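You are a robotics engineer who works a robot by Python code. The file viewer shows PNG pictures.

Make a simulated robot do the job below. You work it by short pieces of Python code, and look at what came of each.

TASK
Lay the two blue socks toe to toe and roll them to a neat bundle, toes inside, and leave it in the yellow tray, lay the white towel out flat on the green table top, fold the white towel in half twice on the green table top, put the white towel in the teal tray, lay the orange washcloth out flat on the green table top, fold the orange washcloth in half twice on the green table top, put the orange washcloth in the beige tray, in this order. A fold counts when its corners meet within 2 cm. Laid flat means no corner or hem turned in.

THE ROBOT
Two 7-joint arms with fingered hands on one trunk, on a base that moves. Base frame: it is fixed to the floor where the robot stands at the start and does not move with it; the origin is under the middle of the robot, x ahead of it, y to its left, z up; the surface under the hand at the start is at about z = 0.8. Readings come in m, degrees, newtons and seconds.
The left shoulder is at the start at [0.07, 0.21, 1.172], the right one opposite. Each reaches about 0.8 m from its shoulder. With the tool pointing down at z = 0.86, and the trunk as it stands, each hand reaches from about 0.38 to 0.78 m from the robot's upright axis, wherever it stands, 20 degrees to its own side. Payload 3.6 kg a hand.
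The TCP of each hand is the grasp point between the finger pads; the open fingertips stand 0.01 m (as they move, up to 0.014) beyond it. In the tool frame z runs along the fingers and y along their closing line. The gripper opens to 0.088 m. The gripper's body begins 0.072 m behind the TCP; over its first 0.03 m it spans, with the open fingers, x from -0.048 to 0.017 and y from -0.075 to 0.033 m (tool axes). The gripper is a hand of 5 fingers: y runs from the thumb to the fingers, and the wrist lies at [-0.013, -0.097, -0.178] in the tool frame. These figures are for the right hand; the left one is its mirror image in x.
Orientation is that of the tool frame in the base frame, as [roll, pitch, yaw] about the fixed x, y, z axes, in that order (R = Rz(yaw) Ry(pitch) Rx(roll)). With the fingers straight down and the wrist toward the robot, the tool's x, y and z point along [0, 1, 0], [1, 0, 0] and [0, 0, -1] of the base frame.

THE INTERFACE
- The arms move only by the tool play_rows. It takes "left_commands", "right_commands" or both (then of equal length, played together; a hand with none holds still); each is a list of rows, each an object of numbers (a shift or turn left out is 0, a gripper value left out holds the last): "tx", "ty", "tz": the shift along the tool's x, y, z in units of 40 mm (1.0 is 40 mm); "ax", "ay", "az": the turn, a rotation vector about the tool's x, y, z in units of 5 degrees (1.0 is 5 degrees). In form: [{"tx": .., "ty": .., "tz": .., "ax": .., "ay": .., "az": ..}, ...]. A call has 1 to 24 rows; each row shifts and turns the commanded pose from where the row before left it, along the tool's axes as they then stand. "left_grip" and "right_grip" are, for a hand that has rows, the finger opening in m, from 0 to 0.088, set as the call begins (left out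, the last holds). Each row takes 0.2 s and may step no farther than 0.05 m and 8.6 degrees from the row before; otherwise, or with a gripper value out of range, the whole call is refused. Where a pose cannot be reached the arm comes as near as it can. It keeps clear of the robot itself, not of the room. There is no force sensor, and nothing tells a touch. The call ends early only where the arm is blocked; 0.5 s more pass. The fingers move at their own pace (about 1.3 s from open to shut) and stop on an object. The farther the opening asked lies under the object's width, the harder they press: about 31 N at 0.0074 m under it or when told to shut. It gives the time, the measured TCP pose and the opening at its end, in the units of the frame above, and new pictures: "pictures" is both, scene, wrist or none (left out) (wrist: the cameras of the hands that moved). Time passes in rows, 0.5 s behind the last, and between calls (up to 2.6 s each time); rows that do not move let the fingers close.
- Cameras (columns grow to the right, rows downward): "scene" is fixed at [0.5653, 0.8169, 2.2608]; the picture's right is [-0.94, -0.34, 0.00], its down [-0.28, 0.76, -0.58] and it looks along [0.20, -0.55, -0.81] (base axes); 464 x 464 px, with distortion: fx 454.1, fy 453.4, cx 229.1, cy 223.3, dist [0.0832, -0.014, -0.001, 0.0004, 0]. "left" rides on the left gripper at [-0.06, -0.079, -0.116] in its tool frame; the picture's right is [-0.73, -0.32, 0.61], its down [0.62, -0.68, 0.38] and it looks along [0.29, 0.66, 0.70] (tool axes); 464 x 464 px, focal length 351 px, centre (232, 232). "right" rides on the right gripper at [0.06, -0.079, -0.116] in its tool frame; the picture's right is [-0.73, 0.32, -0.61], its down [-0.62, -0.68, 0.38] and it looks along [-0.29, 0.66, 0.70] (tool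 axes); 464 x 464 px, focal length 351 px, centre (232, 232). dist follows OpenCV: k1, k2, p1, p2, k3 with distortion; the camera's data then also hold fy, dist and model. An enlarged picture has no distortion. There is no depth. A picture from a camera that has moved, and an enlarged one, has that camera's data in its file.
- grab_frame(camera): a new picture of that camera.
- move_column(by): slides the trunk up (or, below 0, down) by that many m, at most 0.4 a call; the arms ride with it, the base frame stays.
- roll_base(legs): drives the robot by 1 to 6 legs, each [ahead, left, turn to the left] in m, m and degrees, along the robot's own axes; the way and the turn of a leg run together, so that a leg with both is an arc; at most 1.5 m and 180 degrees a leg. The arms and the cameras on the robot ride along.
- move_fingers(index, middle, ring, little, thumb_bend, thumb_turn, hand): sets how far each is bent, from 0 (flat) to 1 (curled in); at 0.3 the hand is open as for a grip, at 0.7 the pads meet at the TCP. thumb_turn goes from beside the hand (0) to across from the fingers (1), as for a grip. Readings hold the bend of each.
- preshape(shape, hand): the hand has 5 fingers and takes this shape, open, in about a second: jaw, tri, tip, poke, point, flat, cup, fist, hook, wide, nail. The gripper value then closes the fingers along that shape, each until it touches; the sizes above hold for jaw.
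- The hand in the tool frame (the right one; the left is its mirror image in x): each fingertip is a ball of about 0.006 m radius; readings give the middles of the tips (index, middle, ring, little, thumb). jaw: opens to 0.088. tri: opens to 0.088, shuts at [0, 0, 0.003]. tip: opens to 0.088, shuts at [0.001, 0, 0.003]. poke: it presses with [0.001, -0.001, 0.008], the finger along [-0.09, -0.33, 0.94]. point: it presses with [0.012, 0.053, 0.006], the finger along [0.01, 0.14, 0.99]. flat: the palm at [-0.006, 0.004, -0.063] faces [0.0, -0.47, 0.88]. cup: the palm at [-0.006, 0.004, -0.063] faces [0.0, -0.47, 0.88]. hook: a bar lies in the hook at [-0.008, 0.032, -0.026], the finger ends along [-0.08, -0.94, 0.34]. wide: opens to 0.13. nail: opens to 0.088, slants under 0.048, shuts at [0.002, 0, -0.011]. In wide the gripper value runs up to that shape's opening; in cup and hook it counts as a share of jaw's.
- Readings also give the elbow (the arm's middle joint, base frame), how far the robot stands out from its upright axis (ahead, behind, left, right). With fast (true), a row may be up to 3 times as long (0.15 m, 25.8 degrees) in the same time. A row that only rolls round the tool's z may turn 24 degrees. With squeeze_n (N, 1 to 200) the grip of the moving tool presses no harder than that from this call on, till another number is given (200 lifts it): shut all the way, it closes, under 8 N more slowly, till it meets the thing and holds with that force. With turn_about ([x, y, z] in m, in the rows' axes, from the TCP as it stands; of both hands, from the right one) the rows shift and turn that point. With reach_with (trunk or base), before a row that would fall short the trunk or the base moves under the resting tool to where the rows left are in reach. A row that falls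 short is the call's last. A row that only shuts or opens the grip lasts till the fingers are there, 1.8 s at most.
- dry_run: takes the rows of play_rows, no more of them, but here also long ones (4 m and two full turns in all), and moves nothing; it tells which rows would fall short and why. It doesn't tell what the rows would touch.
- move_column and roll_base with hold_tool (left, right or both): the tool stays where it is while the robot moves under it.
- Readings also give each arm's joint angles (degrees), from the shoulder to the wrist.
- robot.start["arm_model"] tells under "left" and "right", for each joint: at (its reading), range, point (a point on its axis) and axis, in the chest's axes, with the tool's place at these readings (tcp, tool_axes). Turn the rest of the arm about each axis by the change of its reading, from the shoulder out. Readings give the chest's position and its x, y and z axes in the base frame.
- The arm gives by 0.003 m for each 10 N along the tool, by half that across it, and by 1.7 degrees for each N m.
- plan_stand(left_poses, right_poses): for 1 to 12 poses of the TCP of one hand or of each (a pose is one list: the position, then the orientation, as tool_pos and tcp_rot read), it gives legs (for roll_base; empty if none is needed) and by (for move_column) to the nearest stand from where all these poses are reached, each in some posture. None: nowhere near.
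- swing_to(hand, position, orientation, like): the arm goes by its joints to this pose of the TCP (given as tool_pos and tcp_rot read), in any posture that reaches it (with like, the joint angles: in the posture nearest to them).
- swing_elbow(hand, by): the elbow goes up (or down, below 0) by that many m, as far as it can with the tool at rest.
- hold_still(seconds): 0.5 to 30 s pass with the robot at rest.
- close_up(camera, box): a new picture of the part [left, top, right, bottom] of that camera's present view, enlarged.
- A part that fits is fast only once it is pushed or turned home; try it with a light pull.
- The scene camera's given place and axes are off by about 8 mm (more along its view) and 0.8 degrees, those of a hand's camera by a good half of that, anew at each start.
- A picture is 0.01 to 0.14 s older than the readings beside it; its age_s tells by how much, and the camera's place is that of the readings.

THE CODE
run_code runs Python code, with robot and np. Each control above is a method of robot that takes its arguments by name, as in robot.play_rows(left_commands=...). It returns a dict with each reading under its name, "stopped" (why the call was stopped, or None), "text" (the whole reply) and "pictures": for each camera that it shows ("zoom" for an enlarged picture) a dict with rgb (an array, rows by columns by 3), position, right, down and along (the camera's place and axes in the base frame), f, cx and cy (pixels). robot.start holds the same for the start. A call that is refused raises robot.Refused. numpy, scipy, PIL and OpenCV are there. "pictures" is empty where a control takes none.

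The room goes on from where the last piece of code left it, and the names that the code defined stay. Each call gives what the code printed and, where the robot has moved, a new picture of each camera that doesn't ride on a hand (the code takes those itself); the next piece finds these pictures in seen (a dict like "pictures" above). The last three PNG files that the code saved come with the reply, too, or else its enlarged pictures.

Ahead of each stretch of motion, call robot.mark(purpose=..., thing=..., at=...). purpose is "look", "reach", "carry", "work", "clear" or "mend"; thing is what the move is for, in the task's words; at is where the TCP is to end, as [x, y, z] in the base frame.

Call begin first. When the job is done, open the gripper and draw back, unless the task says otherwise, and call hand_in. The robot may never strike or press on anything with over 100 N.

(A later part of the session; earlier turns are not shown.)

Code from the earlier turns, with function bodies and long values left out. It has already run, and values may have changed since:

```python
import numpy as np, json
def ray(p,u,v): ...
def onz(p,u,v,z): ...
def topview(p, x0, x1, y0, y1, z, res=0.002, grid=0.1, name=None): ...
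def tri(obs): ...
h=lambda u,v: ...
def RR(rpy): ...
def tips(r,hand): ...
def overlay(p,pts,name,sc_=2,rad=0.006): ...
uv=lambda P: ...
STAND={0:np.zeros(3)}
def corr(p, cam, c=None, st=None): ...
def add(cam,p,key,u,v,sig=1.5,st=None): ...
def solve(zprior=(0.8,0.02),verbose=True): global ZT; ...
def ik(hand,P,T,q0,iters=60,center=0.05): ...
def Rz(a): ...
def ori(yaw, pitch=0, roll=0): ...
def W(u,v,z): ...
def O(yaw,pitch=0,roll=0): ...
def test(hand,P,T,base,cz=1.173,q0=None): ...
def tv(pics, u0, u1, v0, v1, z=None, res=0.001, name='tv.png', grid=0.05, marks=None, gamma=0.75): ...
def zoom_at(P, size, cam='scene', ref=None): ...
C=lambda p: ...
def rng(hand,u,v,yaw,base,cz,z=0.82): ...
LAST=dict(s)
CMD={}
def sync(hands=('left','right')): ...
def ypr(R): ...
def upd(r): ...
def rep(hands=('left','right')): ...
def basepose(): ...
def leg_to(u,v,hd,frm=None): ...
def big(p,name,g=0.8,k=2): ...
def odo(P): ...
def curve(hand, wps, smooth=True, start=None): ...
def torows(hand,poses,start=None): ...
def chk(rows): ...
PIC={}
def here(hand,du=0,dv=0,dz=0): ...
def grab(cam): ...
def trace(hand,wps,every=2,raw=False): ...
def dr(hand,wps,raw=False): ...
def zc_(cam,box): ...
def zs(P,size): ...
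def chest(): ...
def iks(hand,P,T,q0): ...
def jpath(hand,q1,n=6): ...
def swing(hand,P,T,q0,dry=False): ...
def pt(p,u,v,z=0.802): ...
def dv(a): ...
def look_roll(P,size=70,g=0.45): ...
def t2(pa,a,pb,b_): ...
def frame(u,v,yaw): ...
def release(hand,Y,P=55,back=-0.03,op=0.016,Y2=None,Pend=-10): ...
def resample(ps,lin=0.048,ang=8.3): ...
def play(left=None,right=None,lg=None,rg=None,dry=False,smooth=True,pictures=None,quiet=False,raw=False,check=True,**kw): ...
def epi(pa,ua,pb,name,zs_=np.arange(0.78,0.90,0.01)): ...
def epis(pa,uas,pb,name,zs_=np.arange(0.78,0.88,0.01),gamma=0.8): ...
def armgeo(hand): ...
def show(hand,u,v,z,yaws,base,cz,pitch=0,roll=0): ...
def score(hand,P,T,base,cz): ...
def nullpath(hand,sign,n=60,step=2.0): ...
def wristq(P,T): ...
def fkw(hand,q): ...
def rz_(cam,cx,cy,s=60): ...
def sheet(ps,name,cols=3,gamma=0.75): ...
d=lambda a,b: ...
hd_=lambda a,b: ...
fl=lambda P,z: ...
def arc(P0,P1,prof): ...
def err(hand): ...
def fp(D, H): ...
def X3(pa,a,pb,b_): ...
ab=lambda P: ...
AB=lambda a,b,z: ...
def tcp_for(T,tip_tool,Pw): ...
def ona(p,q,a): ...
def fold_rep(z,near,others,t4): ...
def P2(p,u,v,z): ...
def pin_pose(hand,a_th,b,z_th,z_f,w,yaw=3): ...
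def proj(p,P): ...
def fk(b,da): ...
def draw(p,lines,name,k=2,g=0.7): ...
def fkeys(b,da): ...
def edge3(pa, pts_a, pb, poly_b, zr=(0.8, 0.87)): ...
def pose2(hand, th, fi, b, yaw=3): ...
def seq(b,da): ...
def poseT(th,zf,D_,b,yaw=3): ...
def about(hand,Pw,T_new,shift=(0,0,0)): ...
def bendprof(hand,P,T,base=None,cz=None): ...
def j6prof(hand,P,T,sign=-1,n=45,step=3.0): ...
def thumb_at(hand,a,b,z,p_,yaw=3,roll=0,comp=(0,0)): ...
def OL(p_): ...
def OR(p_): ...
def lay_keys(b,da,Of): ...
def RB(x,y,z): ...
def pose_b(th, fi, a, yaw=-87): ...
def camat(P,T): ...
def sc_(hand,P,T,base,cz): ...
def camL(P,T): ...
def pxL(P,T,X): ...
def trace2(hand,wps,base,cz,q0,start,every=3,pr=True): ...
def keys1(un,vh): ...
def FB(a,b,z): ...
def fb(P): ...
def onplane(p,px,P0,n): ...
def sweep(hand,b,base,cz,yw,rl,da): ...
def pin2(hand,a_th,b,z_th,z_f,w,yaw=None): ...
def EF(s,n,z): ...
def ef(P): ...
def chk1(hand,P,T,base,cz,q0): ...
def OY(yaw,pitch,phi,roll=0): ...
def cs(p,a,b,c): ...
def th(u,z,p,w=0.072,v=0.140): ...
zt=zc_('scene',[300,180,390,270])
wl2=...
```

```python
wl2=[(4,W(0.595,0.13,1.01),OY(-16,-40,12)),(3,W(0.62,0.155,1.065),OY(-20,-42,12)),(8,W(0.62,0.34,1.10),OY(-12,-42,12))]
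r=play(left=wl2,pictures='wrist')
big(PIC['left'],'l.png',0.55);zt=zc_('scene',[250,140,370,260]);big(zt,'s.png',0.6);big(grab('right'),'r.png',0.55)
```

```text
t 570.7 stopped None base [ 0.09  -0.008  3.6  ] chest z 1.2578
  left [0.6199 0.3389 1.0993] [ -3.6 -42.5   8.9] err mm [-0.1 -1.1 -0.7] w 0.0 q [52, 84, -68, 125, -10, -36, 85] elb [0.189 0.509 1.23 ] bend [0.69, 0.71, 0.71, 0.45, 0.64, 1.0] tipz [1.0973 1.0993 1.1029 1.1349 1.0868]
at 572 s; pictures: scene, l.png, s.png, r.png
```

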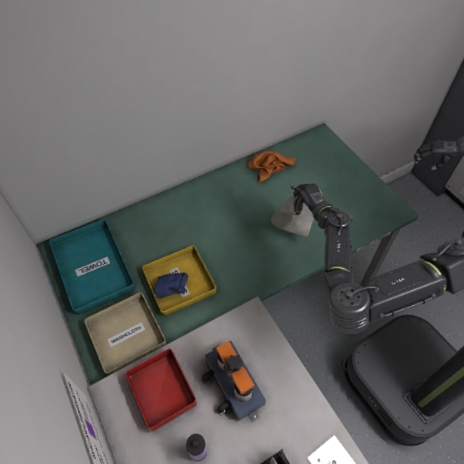

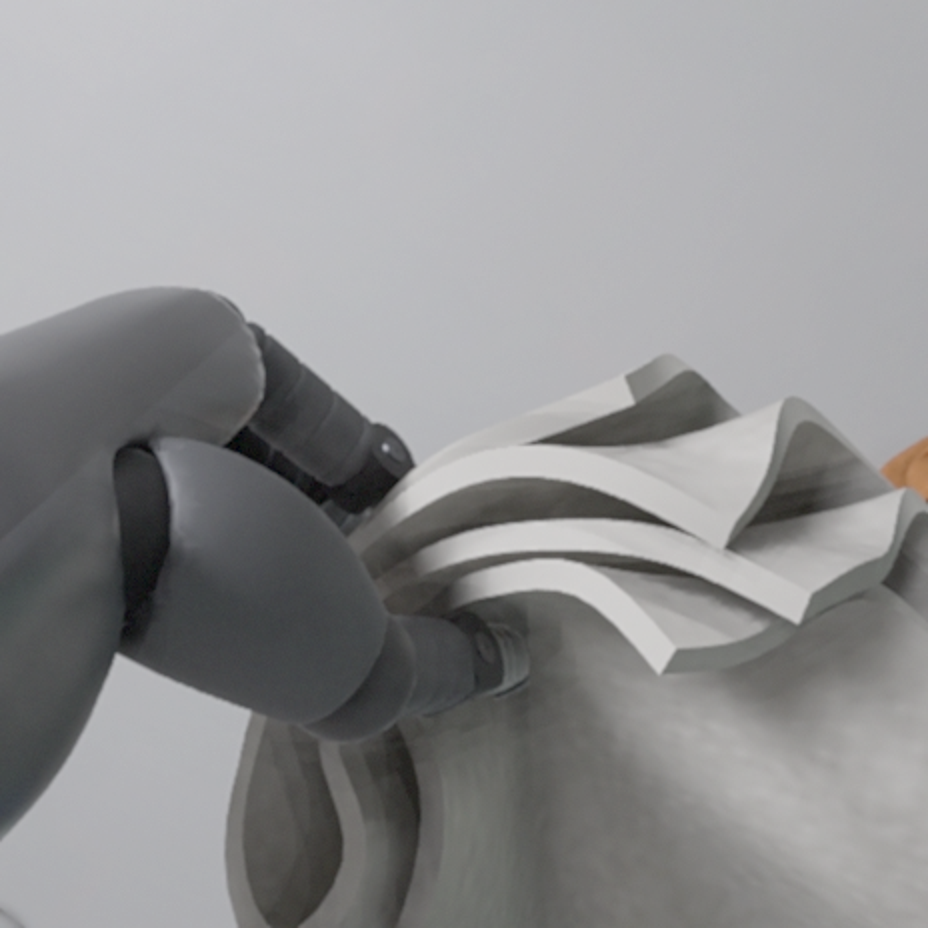

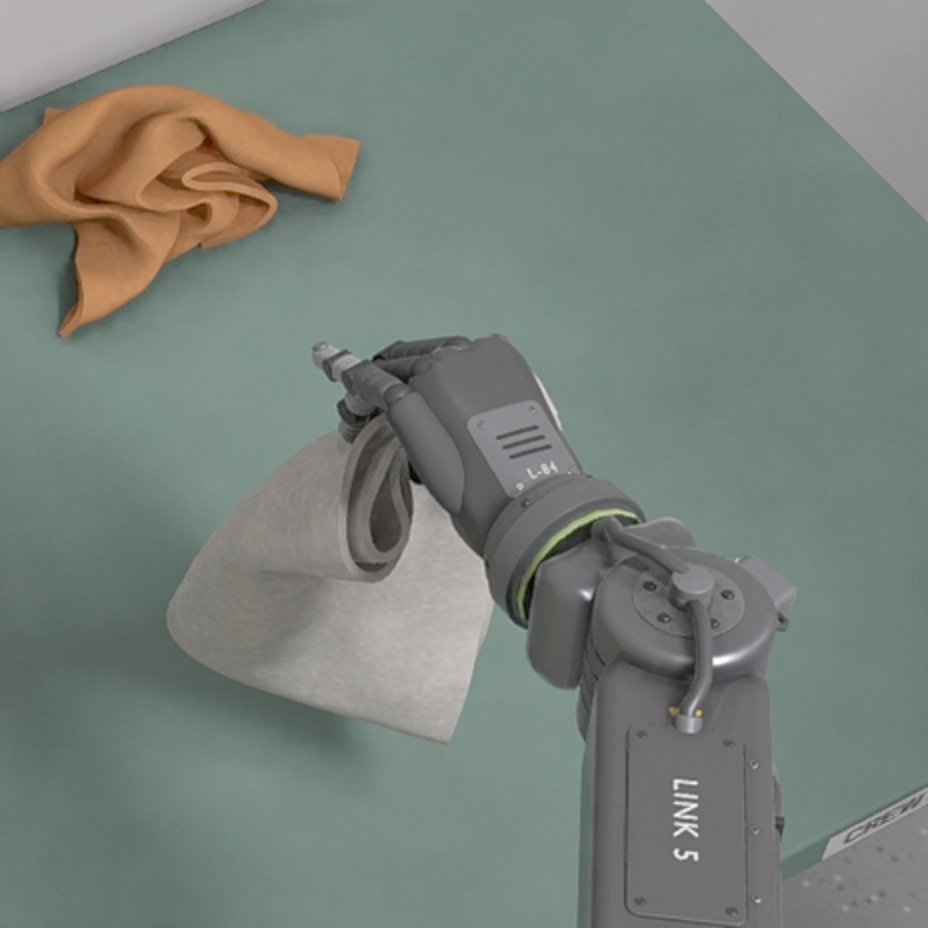

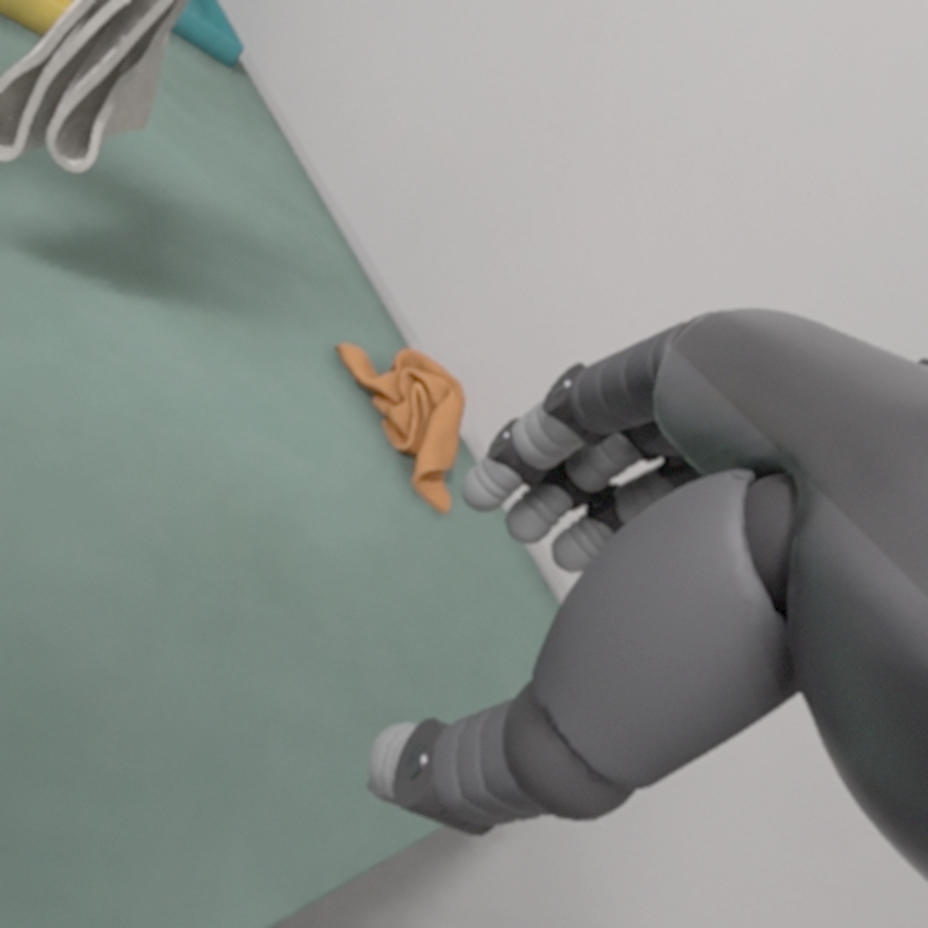

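```python
zt=zc_('scene',[250,140,370,260]);pr=grab('right');zr=zc_('right',[0,0,130,130]);big(zr,'r.png',0.55);big(zt,'s.png',0.6)
X1,e=X3(pr,h(6,158),zt,h(448,742));print('open bottom',uv(X1),e)
X2,e=X3(pr,h(146,128),zt,h(172,632));print('loop bottom',uv(X2),e)
print([uv(P2(zt,*p,0.875)).tolist() for p in [(448,742),(340,715),(240,683),(190,655),(168,620)]])
print([uv(P2(pr,*p,0.875)).tolist() for p in [(6,158),(78,168),(146,128)]])
```

```text
open bottom [0.597 0.3   0.87 ] 0.0034
loop bottom [0.704 0.388 0.89 ] 0.0036
[[0.591, 0.304, 0.875], [0.629, 0.34, 0.875], [0.667, 0.371, 0.875], [0.693, 0.383, 0.875], [0.715, 0.381, 0.875]]
[[0.598, 0.294, 0.875], [0.646, 0.316, 0.875], [0.726, 0.424, 0.875]]
at 573 s; pictures: r.png, s.png
```

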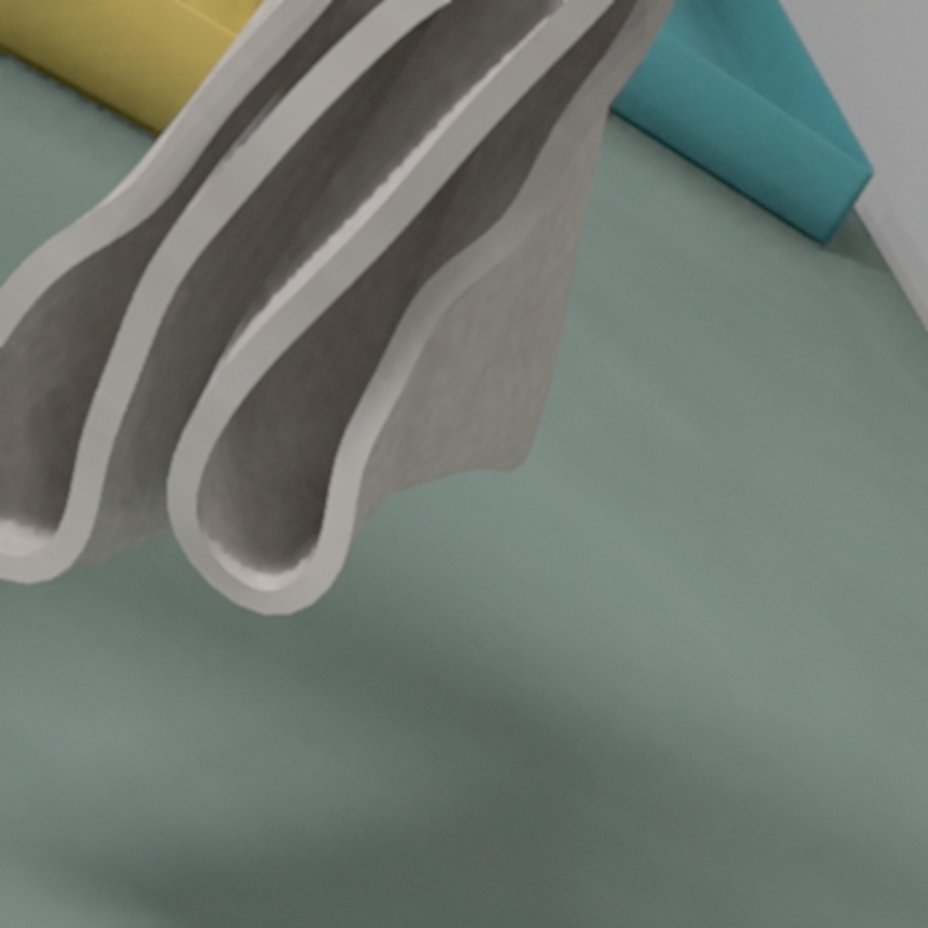

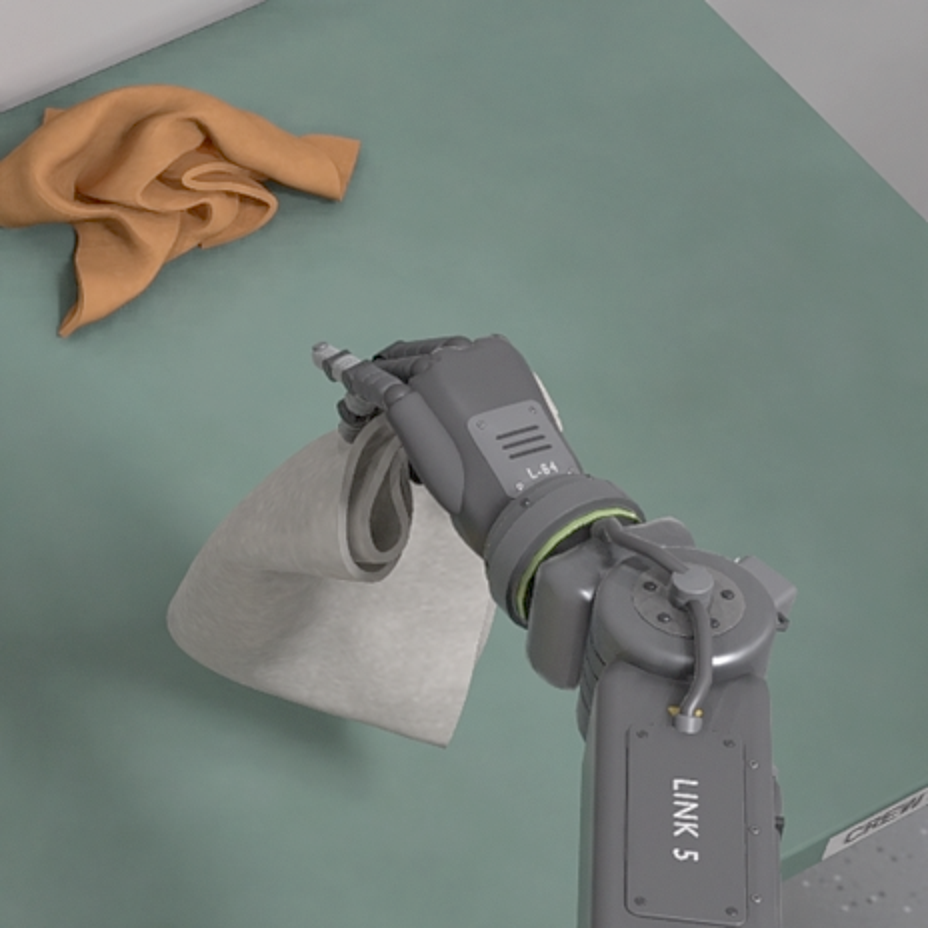

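```python
baseT=(0.48,0.30,0.0);czT=1.14
Pland=W(0.995,0.99,1.08);Tland=OY(34,-38,12)
b=basepose();cz=LAST['chest position'][2]
def rel(P,T,b0,cz0,b1,cz1):
    R_=Rz(b1[2]-b0[2]);return W(b1[0],b1[1],cz1)+R_@(P-W(b0[0],b0[1],cz0)),R_@T
Pn,Tn=rel(Pland,Tland,baseT,czT,b,cz);print(uv(Pn),ypr(Tn))
wl=[(14,Pn,Tn)]
o=trace2('left',wl,b,cz,LAST['left_joint angles'],CMD['left'],every=2);print(dr('left',wl))
lay=[(3,W(0.995,0.99,1.035),OY(34,-38,12)),(4,W(0.935,1.0,0.965),OY(26,-38,12)),(4,W(0.865,1.01,0.90),OY(14,-38,13)),(3,W(0.825,1.015,0.855),OY(6,-38,14))]
o=trace2('left',lay,baseT,czT,o[-1][0],(Pland,Tland),every=1)
```

```text
[0.561 0.713 1.198] [ 45.1 -38.6   9.4]
2 [ 52.  87. -66. 123.  -6. -37.  85.] 0.0 0.0 elb [0.165 0.515 1.241]
4 [ 53.  92. -65. 121.  -1. -37.  84.] 0.0 0.0 elb [0.147 0.516 1.256]
6 [ 53.  95. -64. 117.   4. -38.  82.] 0.0 0.0 elb [0.134 0.516 1.267]
8 [ 54.  96. -62. 112.  10. -39.  79.] 0.0 0.0 elb [0.126 0.515 1.274]
10 [ 54.  97. -60. 106.  15. -40.  75.] 0.0 0.0 elb [0.125 0.515 1.276]
12 [ 54.  95. -57.  98.  21. -41.  69.] 0.0 0.0 elb [0.131 0.516 1.273]
14 [ 56.  92. -54.  88.  25. -43.  61.] 0.0 0.0 elb [0.144 0.516 1.265]
every row is in reach
1 [ 54.  92. -55.  88.  22. -42.  65.] 0.0 0.0 elb [0.566 0.819 1.147]
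2 [ 53.  92. -57.  88.  19. -41.  69.] 0.0 0.0 elb [0.567 0.819 1.145]
3 [ 52.  92. -58.  88.  16. -41.  73.] 0.0 0.0 elb [0.568 0.819 1.143]
4 [ 50.  94. -60.  89.  13. -37.  78.] 0.0 0.0 elb [0.561 0.82  1.147]
5 [ 48.  97. -64.  90.   7. -32.  87.] 0.0 0.0 elb [0.549 0.82  1.155]
6 [ 48. 100. -70.  91.  -3. -29.  98.] 0.0 0.0 elb [0.536 0.819 1.163]
7 [ 51. 102. -77.  91. -14. -26. 110.] 0.0 0.0 elb [0.525 0.818 1.166]
8 [ 57. 103. -86.  91. -27. -23. 122.] 0.0 0.0 elb [0.514 0.817 1.163]
9 [ 67. 105. -98.  90. -43. -20. 135.] 0.0 0.0 elb [0.501 0.816 1.155]
10 [  81.  107. -112.   88.  -61.  -17.  148.] 0.0 0.0 elb [0.484 0.814 1.138]
11 [  88.  108. -119.   86.  -84.  -17.  167.] 0.0 0.0 elb [0.475 0.811 1.128]
12 [  88.  109. -123.   85.  -90.  -21.  172.] 0.002 1.6 elb [0.472 0.81  1.126]
13 [  85.  108. -125.   84.  -90.  -25.  172.] 0.006 3.8 elb [0.474 0.811 1.13 ]
14 [  91.  108. -133.   84.  -93.  -28.  172.] 0.016 5.3 elb [0.472 0.81  1.118]
at 573 s; pictures: scene
```

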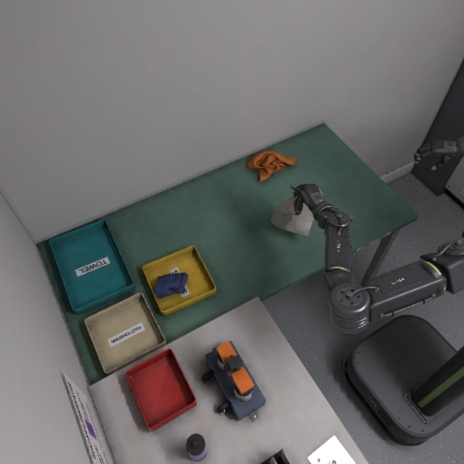

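```python
res=[]
for bu in (0.40,0.44,0.48):
  for czt in (1.14,1.19,1.23):
    for (ye,pe) in [(6,-38),(15,-30)]:
        bT=(bu,0.30,0.0)
        Pn,Tn=rel(Pland,Tland,bT,czt,b,cz)
        o=trace2('left',[(14,Pn,Tn)],b,cz,LAST['left_joint angles'],CMD['left'],pr=False)
        lay=[(3,W(0.995,0.99,1.035),OY(34,-38,12)),(4,W(0.935,1.0,0.965),OY(26,-36,12)),(4,W(0.865,1.01,0.90),OY(ye+8,pe,13)),(3,W(0.825,1.015,0.855),OY(ye,pe,14))]
        o=trace2('left',lay,bT,czt,o[-1][0],(Pland,Tland),pr=False)
        print(bu,czt,ye,pe,'err',round(max(x[1] for x in o),3),o[-1][0].round(0),'min|j6|',round(min(abs(x[0][5]) for x in o)),'elb',o[-1][3])
```

```text
0.4 1.14 6 -38 err 0.007 [ 109.   98. -147.   75.  -89.  -24.  172.] min|j6| 17 elb [0.449 0.818 1.107]
0.4 1.14 15 -30 err 0.0 [ 52.  95. -94.  76. -66. -18. 160.] min|j6| 16 elb [0.468 0.82  1.136]
0.4 1.19 6 -38 err 0.017 [-29.  86. -20.  68. -82. -33. 172.] min|j6| 19 elb [0.475 0.817 1.147]
0.4 1.19 15 -30 err 0.0 [ 12.  88. -59.  69. -72. -23. 168.] min|j6| 19 elb [0.49  0.817 1.156]
0.4 1.23 6 -38 err 0.012 [ -6.  77. -38.  61. -90. -31. 172.] min|j6| 14 elb [0.481 0.806 1.139]
0.4 1.23 15 -30 err 0.0 [-12.  74. -21.  61. -93. -15. 171.] min|j6| 11 elb [0.475 0.804 1.132]
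0.44 1.14 6 -38 err 0.008 [  93.  103. -133.   80.  -90.  -26.  172.] min|j6| 18 elb [0.46  0.816 1.117]
0.44 1.14 15 -30 err 0.0 [  77.  102. -117.   81.  -73.  -17.  161.] min|j6| 16 elb [0.469 0.818 1.135]
0.44 1.19 6 -38 err 0.011 [  91.   93. -147.   74.  -79.  -39.  172.] min|j6| 24 elb [0.507 0.819 1.165]
0.44 1.19 15 -30 err 0.0 [ 37.  93. -92.  74. -72. -29. 172.] min|j6| 23 elb [0.515 0.82  1.178]
0.44 1.23 6 -38 err 0.034 [-36.  82. -19.  65. -83. -39. 172.] min|j6| 26 elb [0.5   0.815 1.173]
0.44 1.23 15 -30 err 0.0 [-21.  83. -30.  67. -79. -28. 172.] min|j6| 26 elb [0.513 0.815 1.173]
0.48 1.14 6 -38 err 0.016 [  91.  108. -133.   84.  -93.  -28.  172.] min|j6| 15 elb [0.472 0.81  1.118]
0.48 1.14 15 -30 err 0.0 [ 114.  118. -132.   85.  -62.    0.  128.] min|j6| 0 elb [0.441 0.792 1.07 ]
0.48 1.19 6 -38 err 0.01 [  93.  101. -147.   77.  -86.  -39.  172.] min|j6| 27 elb [0.509 0.816 1.163]
0.48 1.19 15 -30 err 0.0 [  75.   99. -128.   78.  -78.  -29.  172.] min|j6| 25 elb [0.518 0.819 1.179]
0.48 1.23 6 -38 err 0.016 [  76.   89. -147.   73.  -72.  -51.  172.] min|j6| 30 elb [0.564 0.818 1.2  ]
0.48 1.23 15 -30 err 0.003 [  37.   90. -103.   73.  -69.  -39.  172.] min|j6| 30 elb [0.559 0.819 1.205]
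at 573 s; pictures: none, as the robot has not moved
```

```python
baseT=(0.45,0.30,0.0);czT=1.15
Pn,Tn=rel(Pland,Tland,baseT,czT,b,cz);print(uv(Pn))
r=play(left=[(16,Pn,Tn)],quiet=True)
mid=(0.20,0.25,1.0)
r=upd(robot.roll_base(legs=[leg_to(*mid),leg_to(0.45,0.295,0,frm=mid)]));sync();STAND[8]=STAND[7].copy();cur_stand=8
print(r['stopped']);rep()
zt=zc_('scene',[20,170,240,390]);big(zt,'s.png',0.7)
```

```text
[0.591 0.715 1.188]
None
t 581.9 stopped None base [0.454 0.295 0.1  ] chest z 1.2577
  left [0.9976 0.9891 1.1863] [ 41.7 -38.5   9.1] err mm [0. 0. 0.] w 0.0 q [56, 87, -52, 83, 24, -43, 59] elb [0.565 0.812 1.253] bend [0.7, 0.71, 0.71, 0.45, 0.66, 1.0] tipz [1.1848 1.1866 1.1893 1.2207 1.1724]
  right [0.9066 0.1498 1.0605] [ 41.7 -19.8   0.1] err mm [0. 0. 0.] w 0.0512 q [70, 74, -83, 135, 48, -34, 37] elb [ 0.632 -0.202  1.224] bend [0.46, 0.45, 0.45, 0.47, 0.46, 1.0] tipz [1.068  1.0694 1.0706 1.0816 1.0472]
at 582 s; pictures: scene, s.png
```

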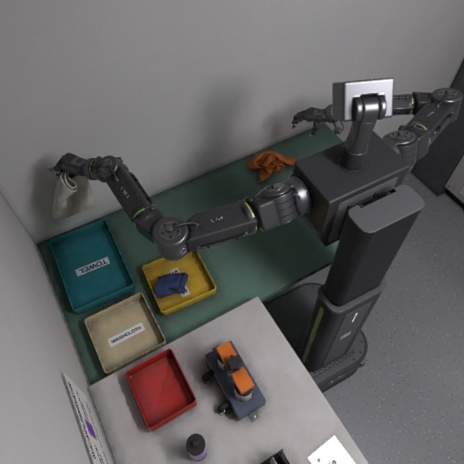

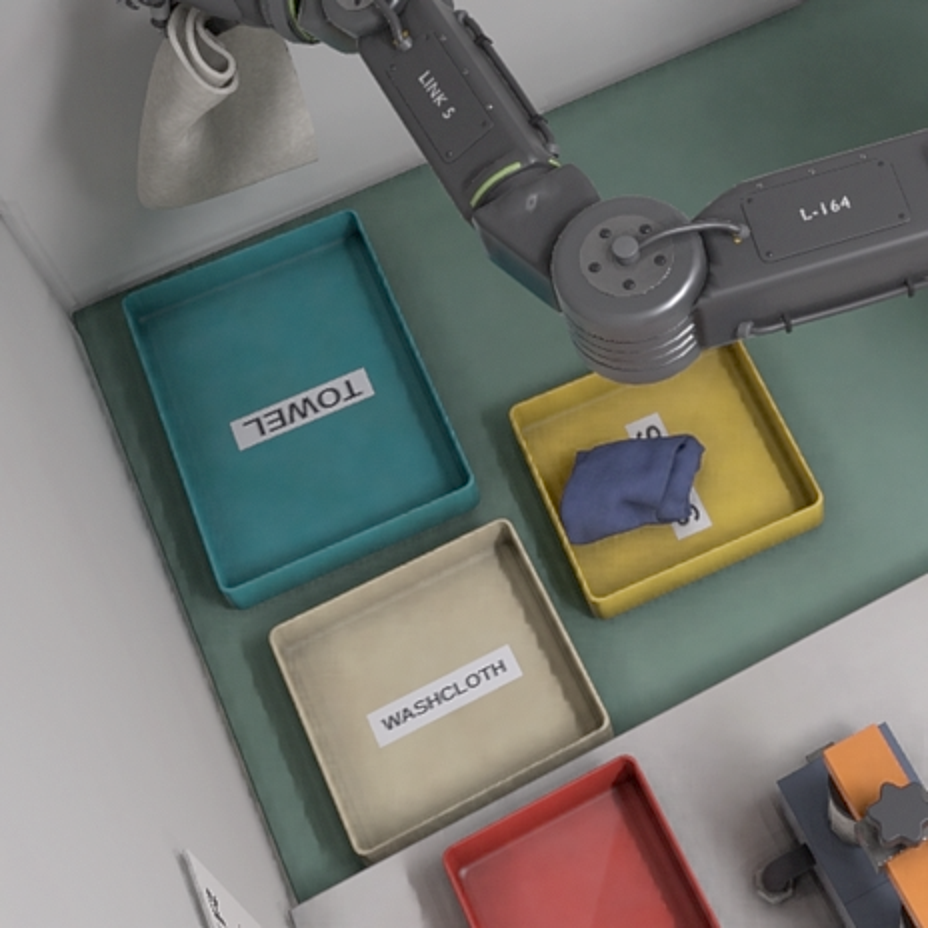

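```python
r=upd(robot.move_column(by=-0.108));sync();print(r['stopped']);rep()
zt=zc_('scene',[35,160,135,260])
tp=list(tips(LAST,'left'));Pl,Tl=CMD['left']
draw(zt,[(tp[:4],'red'),([Pl+Tl@np.array([-0.06,-0.079,-0.116])],'yellow'),([W(u,v,0.835) for u,v in [(1.054,0.919),(1.063,1.130),(0.748,1.139),(0.741,0.927),(1.054,0.919)]],'blue')],'s.png')
zr=grab('right');big(zr,'r.png');big(grab('left'),'l.png',0.6)
```

```text
None
t 586.8 stopped None base [0.454 0.295 0.1  ] chest z 1.1504
  left [0.9966 0.9887 1.0797] [ 41.7 -38.5   9.1] err mm [0. 0. 0.] w 0.0 q [56, 87, -52, 83, 24, -43, 59] elb [0.569 0.811 1.142] bend [0.7, 0.71, 0.71, 0.45, 0.66, 1.0] tipz [1.0782 1.08   1.0827 1.1141 1.0658]
  right [0.904  0.1486 0.9519] [ 41.7 -19.9   0. ] err mm [0. 0. 0.] w 0.0512 q [70, 74, -83, 135, 48, -34, 36] elb [ 0.633 -0.205  1.116] bend [0.46, 0.45, 0.45, 0.47, 0.46, 1.0] tipz [0.9594 0.9608 0.9621 0.9731 0.9385]
at 587 s; pictures: scene, s.png, r.png, l.png
```

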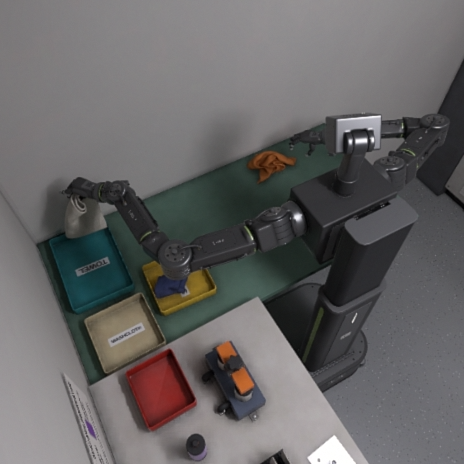

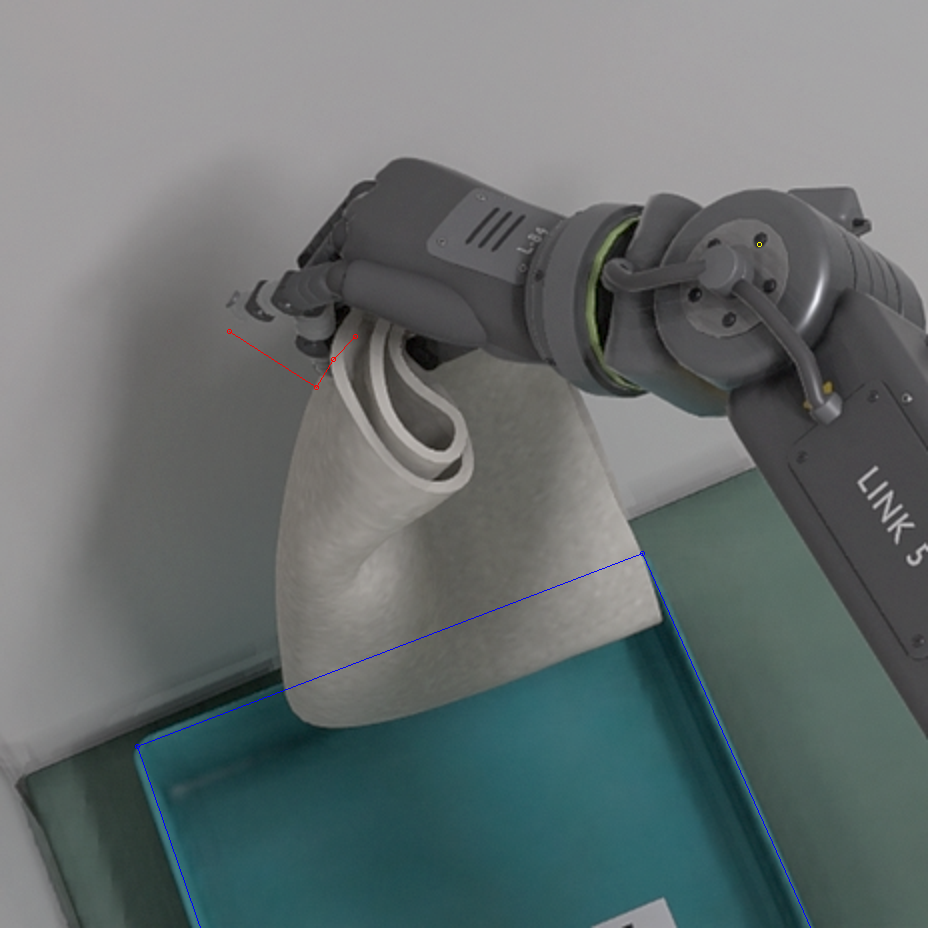

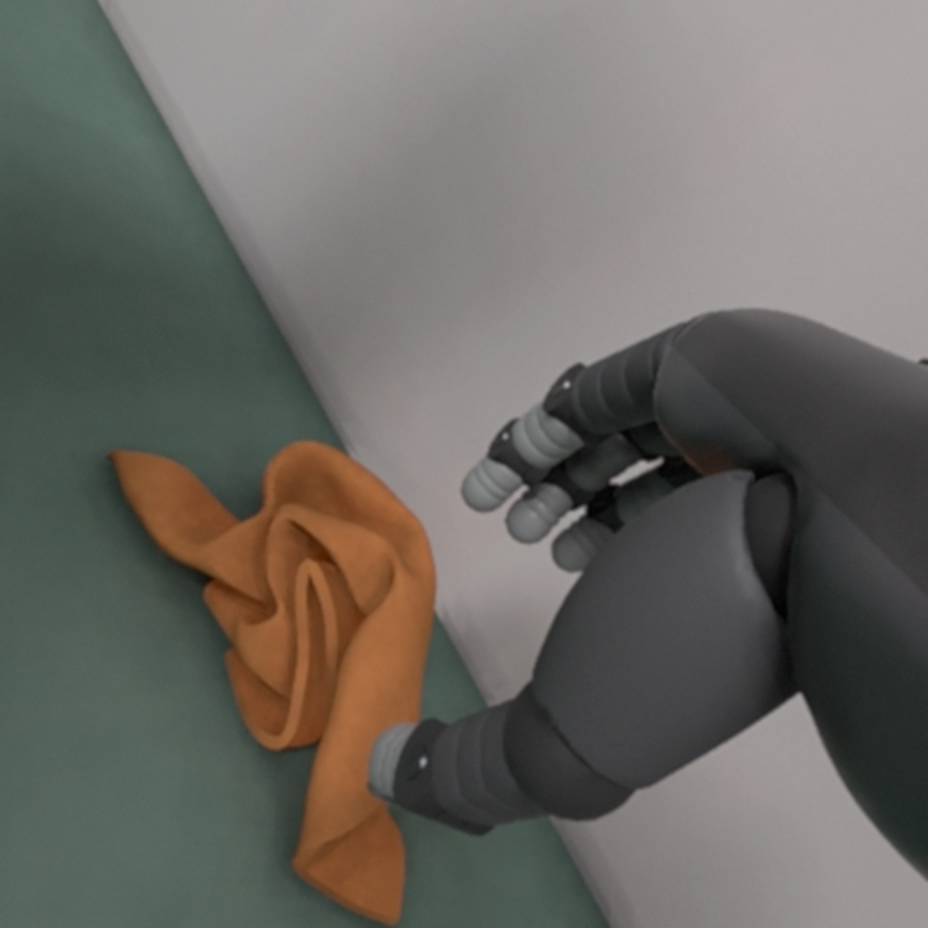

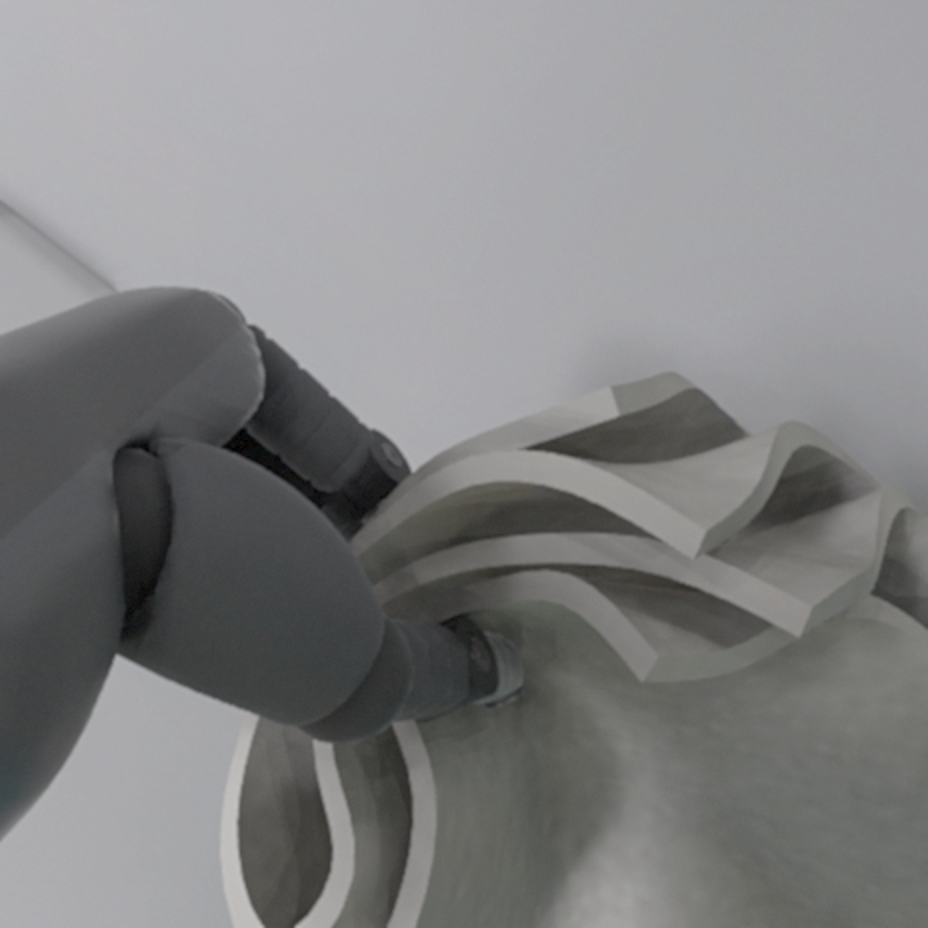

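```python
import linecache
rep()
zt=zc_('scene',[35,160,135,260])
big(zt,'zt.png')
print(zt['rgb'].shape)
```

```text
t 586.8 stopped None base [0.454 0.295 0.1  ] chest z 1.1504
  left [0.9966 0.9887 1.0797] [ 41.7 -38.5   9.1] err mm [0. 0. 0.] w 0.0 q [56, 87, -52, 83, 24, -43, 59] elb [0.569 0.811 1.142] bend [0.7, 0.71, 0.71, 0.45, 0.66, 1.0] tipz [1.0782 1.08   1.0827 1.1141 1.0658]
  right [0.904  0.1486 0.9519] [ 41.7 -19.9   0. ] err mm [0. 0. 0.] w 0.0512 q [70, 74, -83, 135, 48, -34, 36] elb [ 0.633 -0.205  1.116] bend [0.46, 0.45, 0.45, 0.47, 0.46, 1.0] tipz [0.9594 0.9608 0.9621 0.9731 0.9385]
(464, 464, 3)
at 587 s; pictures: zt.png
```

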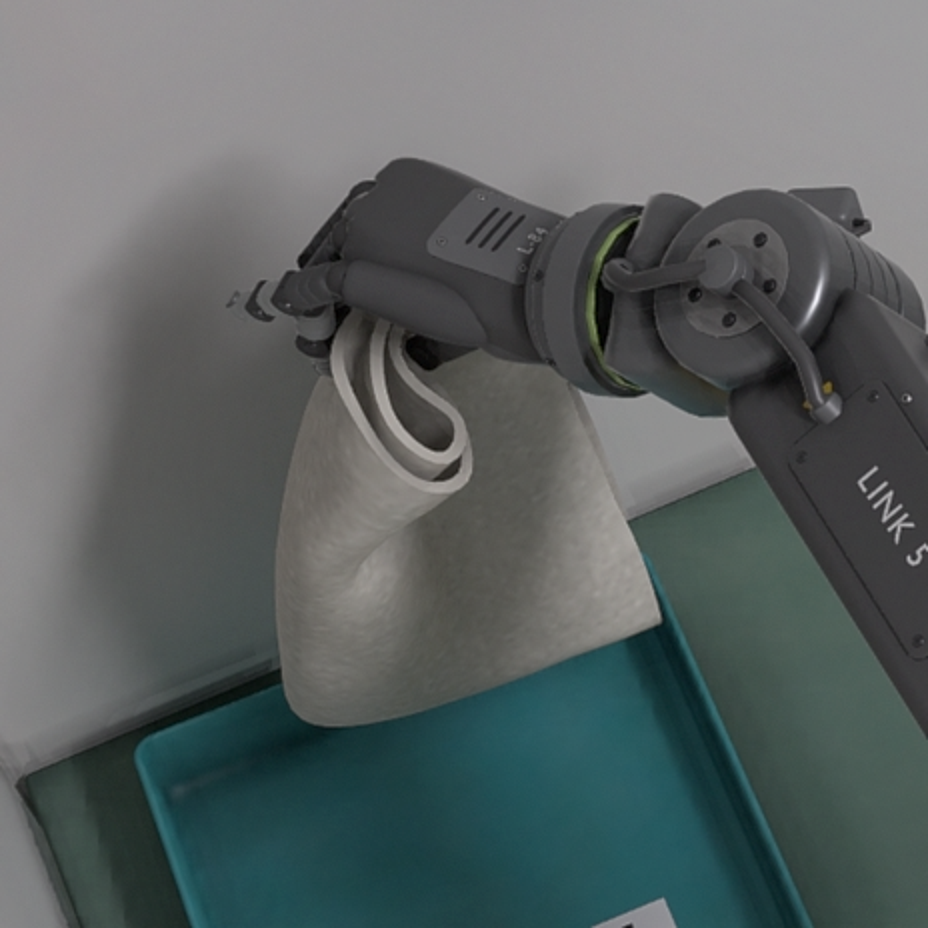

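```python
for z in (0.84,0.85,0.86,0.87):
    print(z,[uv(P2(zt,a,b,z)).round(3) for a,b in[(290,705),(330,726),(500,680),(662,621)]])
print('rim',[uv(P2(zt,a,b,0.835)).round(3) for a,b in[(137,748),(660,590),(805,925),(190,925)]])
wps=[(4,W(0.997,1.018,1.035),OY(34,-38,12)),(4,W(0.935,1.025,0.965),OY(26,-36,12)),(4,W(0.865,1.03,0.90),OY(23,-30,13)),(3,W(0.825,1.032,0.855),OY(15,-30,14))]
print(dr('left',wps))
trace('left',wps,1)
pl=grab('left');big(pl,'pl.png')
```

```text
0.84 [array([1.048, 1.07 , 0.84 ]), array([1.03 , 1.059, 0.84 ]), array([1.018, 0.992, 0.84 ]), array([1.014, 0.924, 0.84 ])]
0.85 [array([1.04 , 1.069, 0.85 ]), array([1.022, 1.058, 0.85 ]), array([1.01 , 0.992, 0.85 ]), array([1.006, 0.925, 0.85 ])]
0.86 [array([1.032, 1.069, 0.86 ]), array([1.014, 1.058, 0.86 ]), array([1.002, 0.992, 0.86 ]), array([0.998, 0.925, 0.86 ])]
0.87 [array([1.024, 1.068, 0.87 ]), array([1.007, 1.057, 0.87 ]), array([0.995, 0.992, 0.87 ]), array([0.99 , 0.925, 0.87 ])]
rim [array([1.062, 1.13 , 0.835]), array([1.033, 0.919, 0.835]), array([0.852, 0.926, 0.835]), array([0.97 , 1.136, 0.835])]
every row is in reach
1 [ 55.  86. -52.  80.  23. -41.  59.] 0.0 0.0 elb [0.572 0.813 1.139] wr [0.858 0.874 1.15 ]
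2 [ 54.  86. -53.  78.  22. -38.  60.] 0.0 0.0 elb [0.574 0.812 1.136] wr [0.858 0.883 1.14 ]
3 [ 53.  85. -53.  76.  20. -36.  62.] 0.0 0.0 elb [0.575 0.812 1.133] wr [0.858 0.89  1.128]
4 [ 52.  85. -54.  75.  18. -35.  64.] 0.0 0.0 elb [0.577 0.812 1.13 ] wr [0.857 0.894 1.114]
5 [ 50.  86. -55.  75.  17. -30.  67.] 0.0 0.0 elb [0.57  0.813 1.133] wr [0.847 0.902 1.101]
6 [ 46.  89. -57.  76.  13. -26.  75.] 0.0 0.0 elb [0.556 0.815 1.141] wr [0.828 0.909 1.084]
7 [ 42.  93. -61.  78.   5. -22.  88.] 0.0 0.0 elb [0.542 0.816 1.152] wr [0.804 0.916 1.067]
8 [ 42.  95. -66.  79.  -8. -19. 103.] 0.0 0.0 elb [0.532 0.816 1.159] wr [0.782 0.923 1.051]
9 [ 44.  97. -72.  80. -15. -18. 111.] 0.0 0.0 elb [0.525 0.816 1.163] wr [0.766 0.927 1.039]
10 [ 47.  98. -78.  81. -22. -17. 119.] 0.0 0.0 elb [0.517 0.816 1.165] wr [0.749 0.93  1.027]
11 [ 52.  99. -86.  81. -29. -16. 126.] 0.0 0.0 elb [0.51  0.816 1.164] wr [0.732 0.934 1.015]
12 [ 58. 100. -93.  81. -35. -16. 131.] 0.0 0.0 elb [0.503 0.816 1.161] wr [0.718 0.937 1.004]
13 [  71.  101. -108.   80.  -54.  -14.  146.] 0.0 0.0 elb [0.493 0.815 1.151] wr [0.699 0.944 0.988]
14 [  80.  102. -119.   78.  -74.  -15.  163.] 0.0 0.0 elb [0.486 0.814 1.142] wr [0.683 0.951 0.973]
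15 [  99.  105. -134.   77.  -90.  -13.  172.] 0.001 0.8 elb [0.471 0.81  1.12 ] wr [0.669 0.954 0.959]
at 587 s; pictures: scene, pl.png
```

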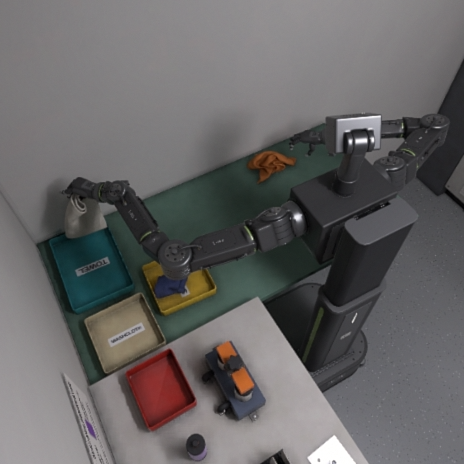

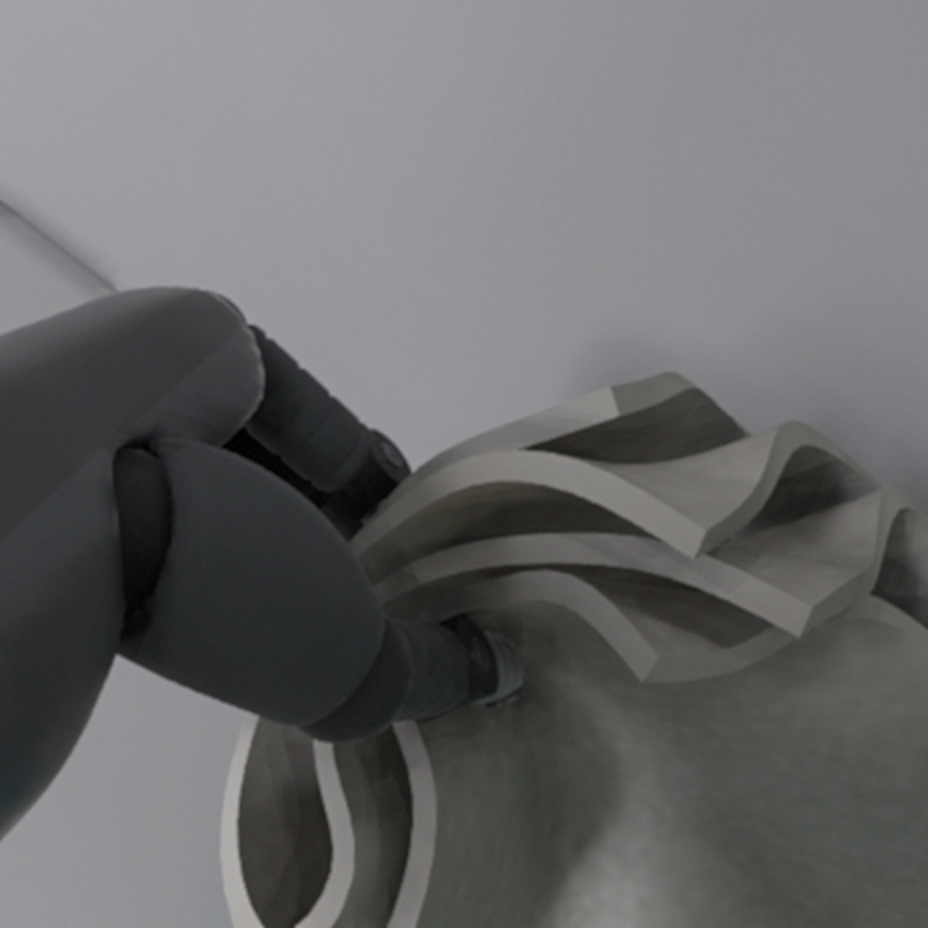

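```python
robot.mark(purpose='carry',thing='white towel',at=list(W(0.825,1.015,0.85)))
play(left=[(3,W(0.997,1.018,1.062),OY(34,-38,12)),(3,W(0.99,1.02,1.025),OY(33,-38,12)),(4,W(0.935,1.028,0.965),OY(26,-38,12))],pictures='wrist')
zt=zc_('scene',[35,180,145,290]);big(zt,'zt.png');big(PIC['left'],'pl.png')
```

```text
t 589.6 stopped None base [0.454 0.295 0.1  ] chest z 1.1504
  left [0.935  1.0272 0.9655] [ 33.4 -38.5   9.4] err mm [-0.  -0.8  0.5] w 0.0 q [41, 95, -67, 78, -17, -19, 113] elb [0.533 0.812 1.159] bend [0.7, 0.71, 0.72, 0.45, 0.66, 1.0] tipz [0.964  0.9659 0.9686 1.0001 0.952 ]
at 590 s; pictures: scene, zt.png, pl.png
```

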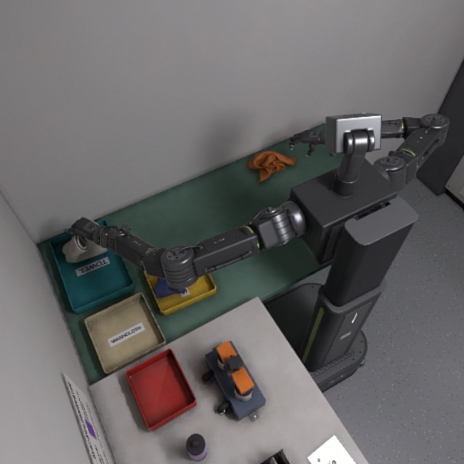

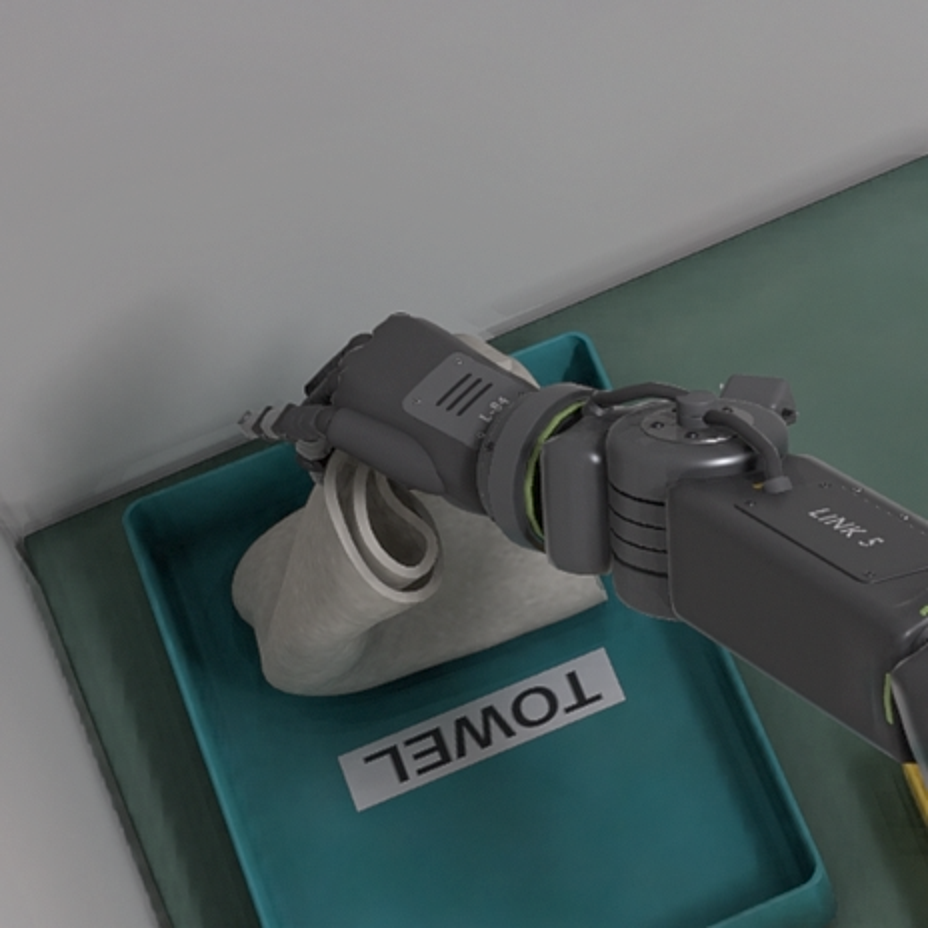

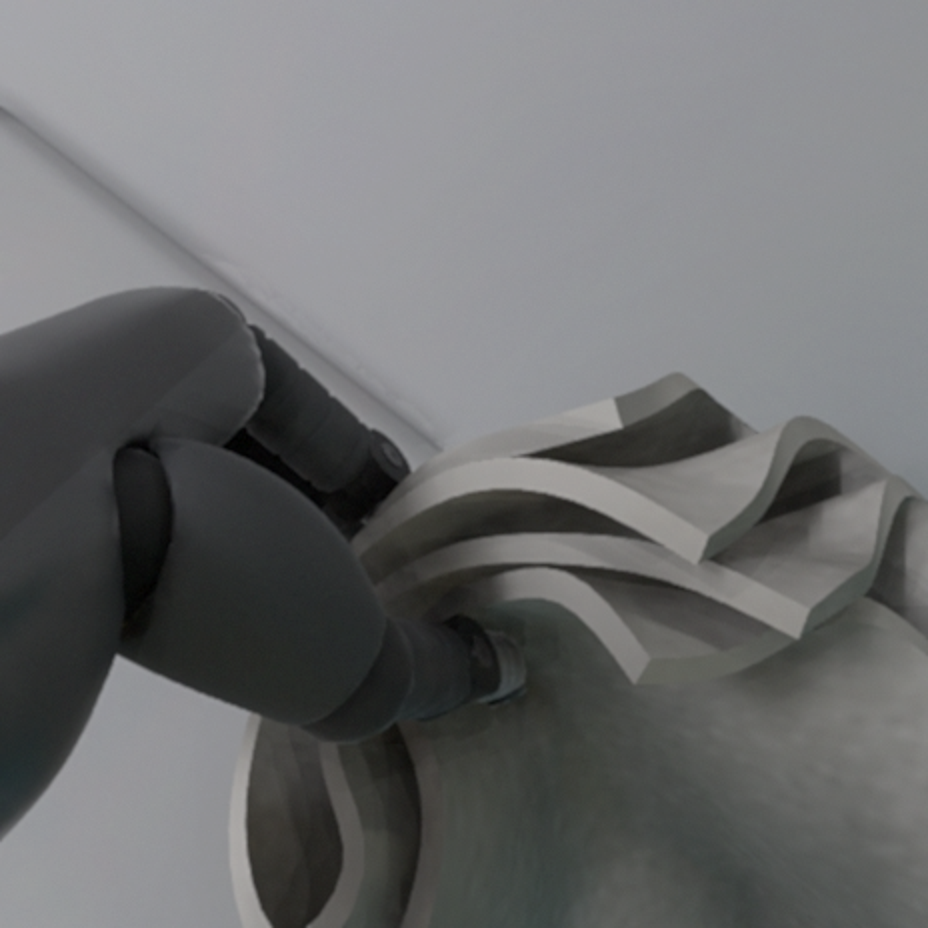

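```python
for z in (0.81,0.82,0.835):
    print(z,[uv(P2(zt,a,b,z)).round(3) for a,b in[(233,595),(250,545),(275,685),(330,695),(605,598)]])
print('label',[uv(P2(zt,a,b,0.804)).round(3) for a,b in[(340,757),(603,648),(626,700),(358,810)]])
print('rim',[uv(P2(zt,a,b,0.835)).round(3) for a,b in[(124,508),(585,332),(825,875),(262,925)]])
z2=zc_('scene',[55,225,105,275]);big(z2,'z2.png')
for o in [(15,-30,14),(15,-40,14),(12,-45,14),(20,-45,14),(10,-38,20),(5,-38,25),(15,-50,14)]:
    wps=[(4,W(0.87,1.04,0.905),OY(22,-38,13)),(4,W(0.825,1.015,0.852),OY(*o))]
    print(o,dr('left',wps))
```

```text
0.81 [array([1.015, 1.103, 0.81 ]), array([1.037, 1.089, 0.81 ]), array([0.961, 1.101, 0.81 ]), array([0.944, 1.082, 0.81 ]), array([0.932, 0.96 , 0.81 ])]
0.82 [array([1.007, 1.103, 0.82 ]), array([1.029, 1.088, 0.82 ]), array([0.953, 1.101, 0.82 ]), array([0.937, 1.081, 0.82 ]), array([0.925, 0.96 , 0.82 ])]
0.835 [array([0.996, 1.102, 0.835]), array([1.017, 1.087, 0.835]), array([0.943, 1.099, 0.835]), array([0.926, 1.08 , 0.835]), array([0.915, 0.96 , 0.835])]
label [array([0.916, 1.088, 0.804]), array([0.912, 0.969, 0.804]), array([0.882, 0.97 , 0.804]), array([0.887, 1.09 , 0.804])]
rim [array([1.064, 1.13 , 0.835]), array([1.055, 0.918, 0.835]), array([0.741, 0.928, 0.835]), array([0.834, 1.139, 0.835])]
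(15, -30, 14) every row is in reach
(15, -40, 14) every row is in reach
(12, -45, 14) every row is in reach
(20, -45, 14) every row is in reach
(10, -38, 20) every row is in reach
(5, -38, 25) every row is in reach
(15, -50, 14) every row is in reach
at 590 s; pictures: scene, z2.png
```

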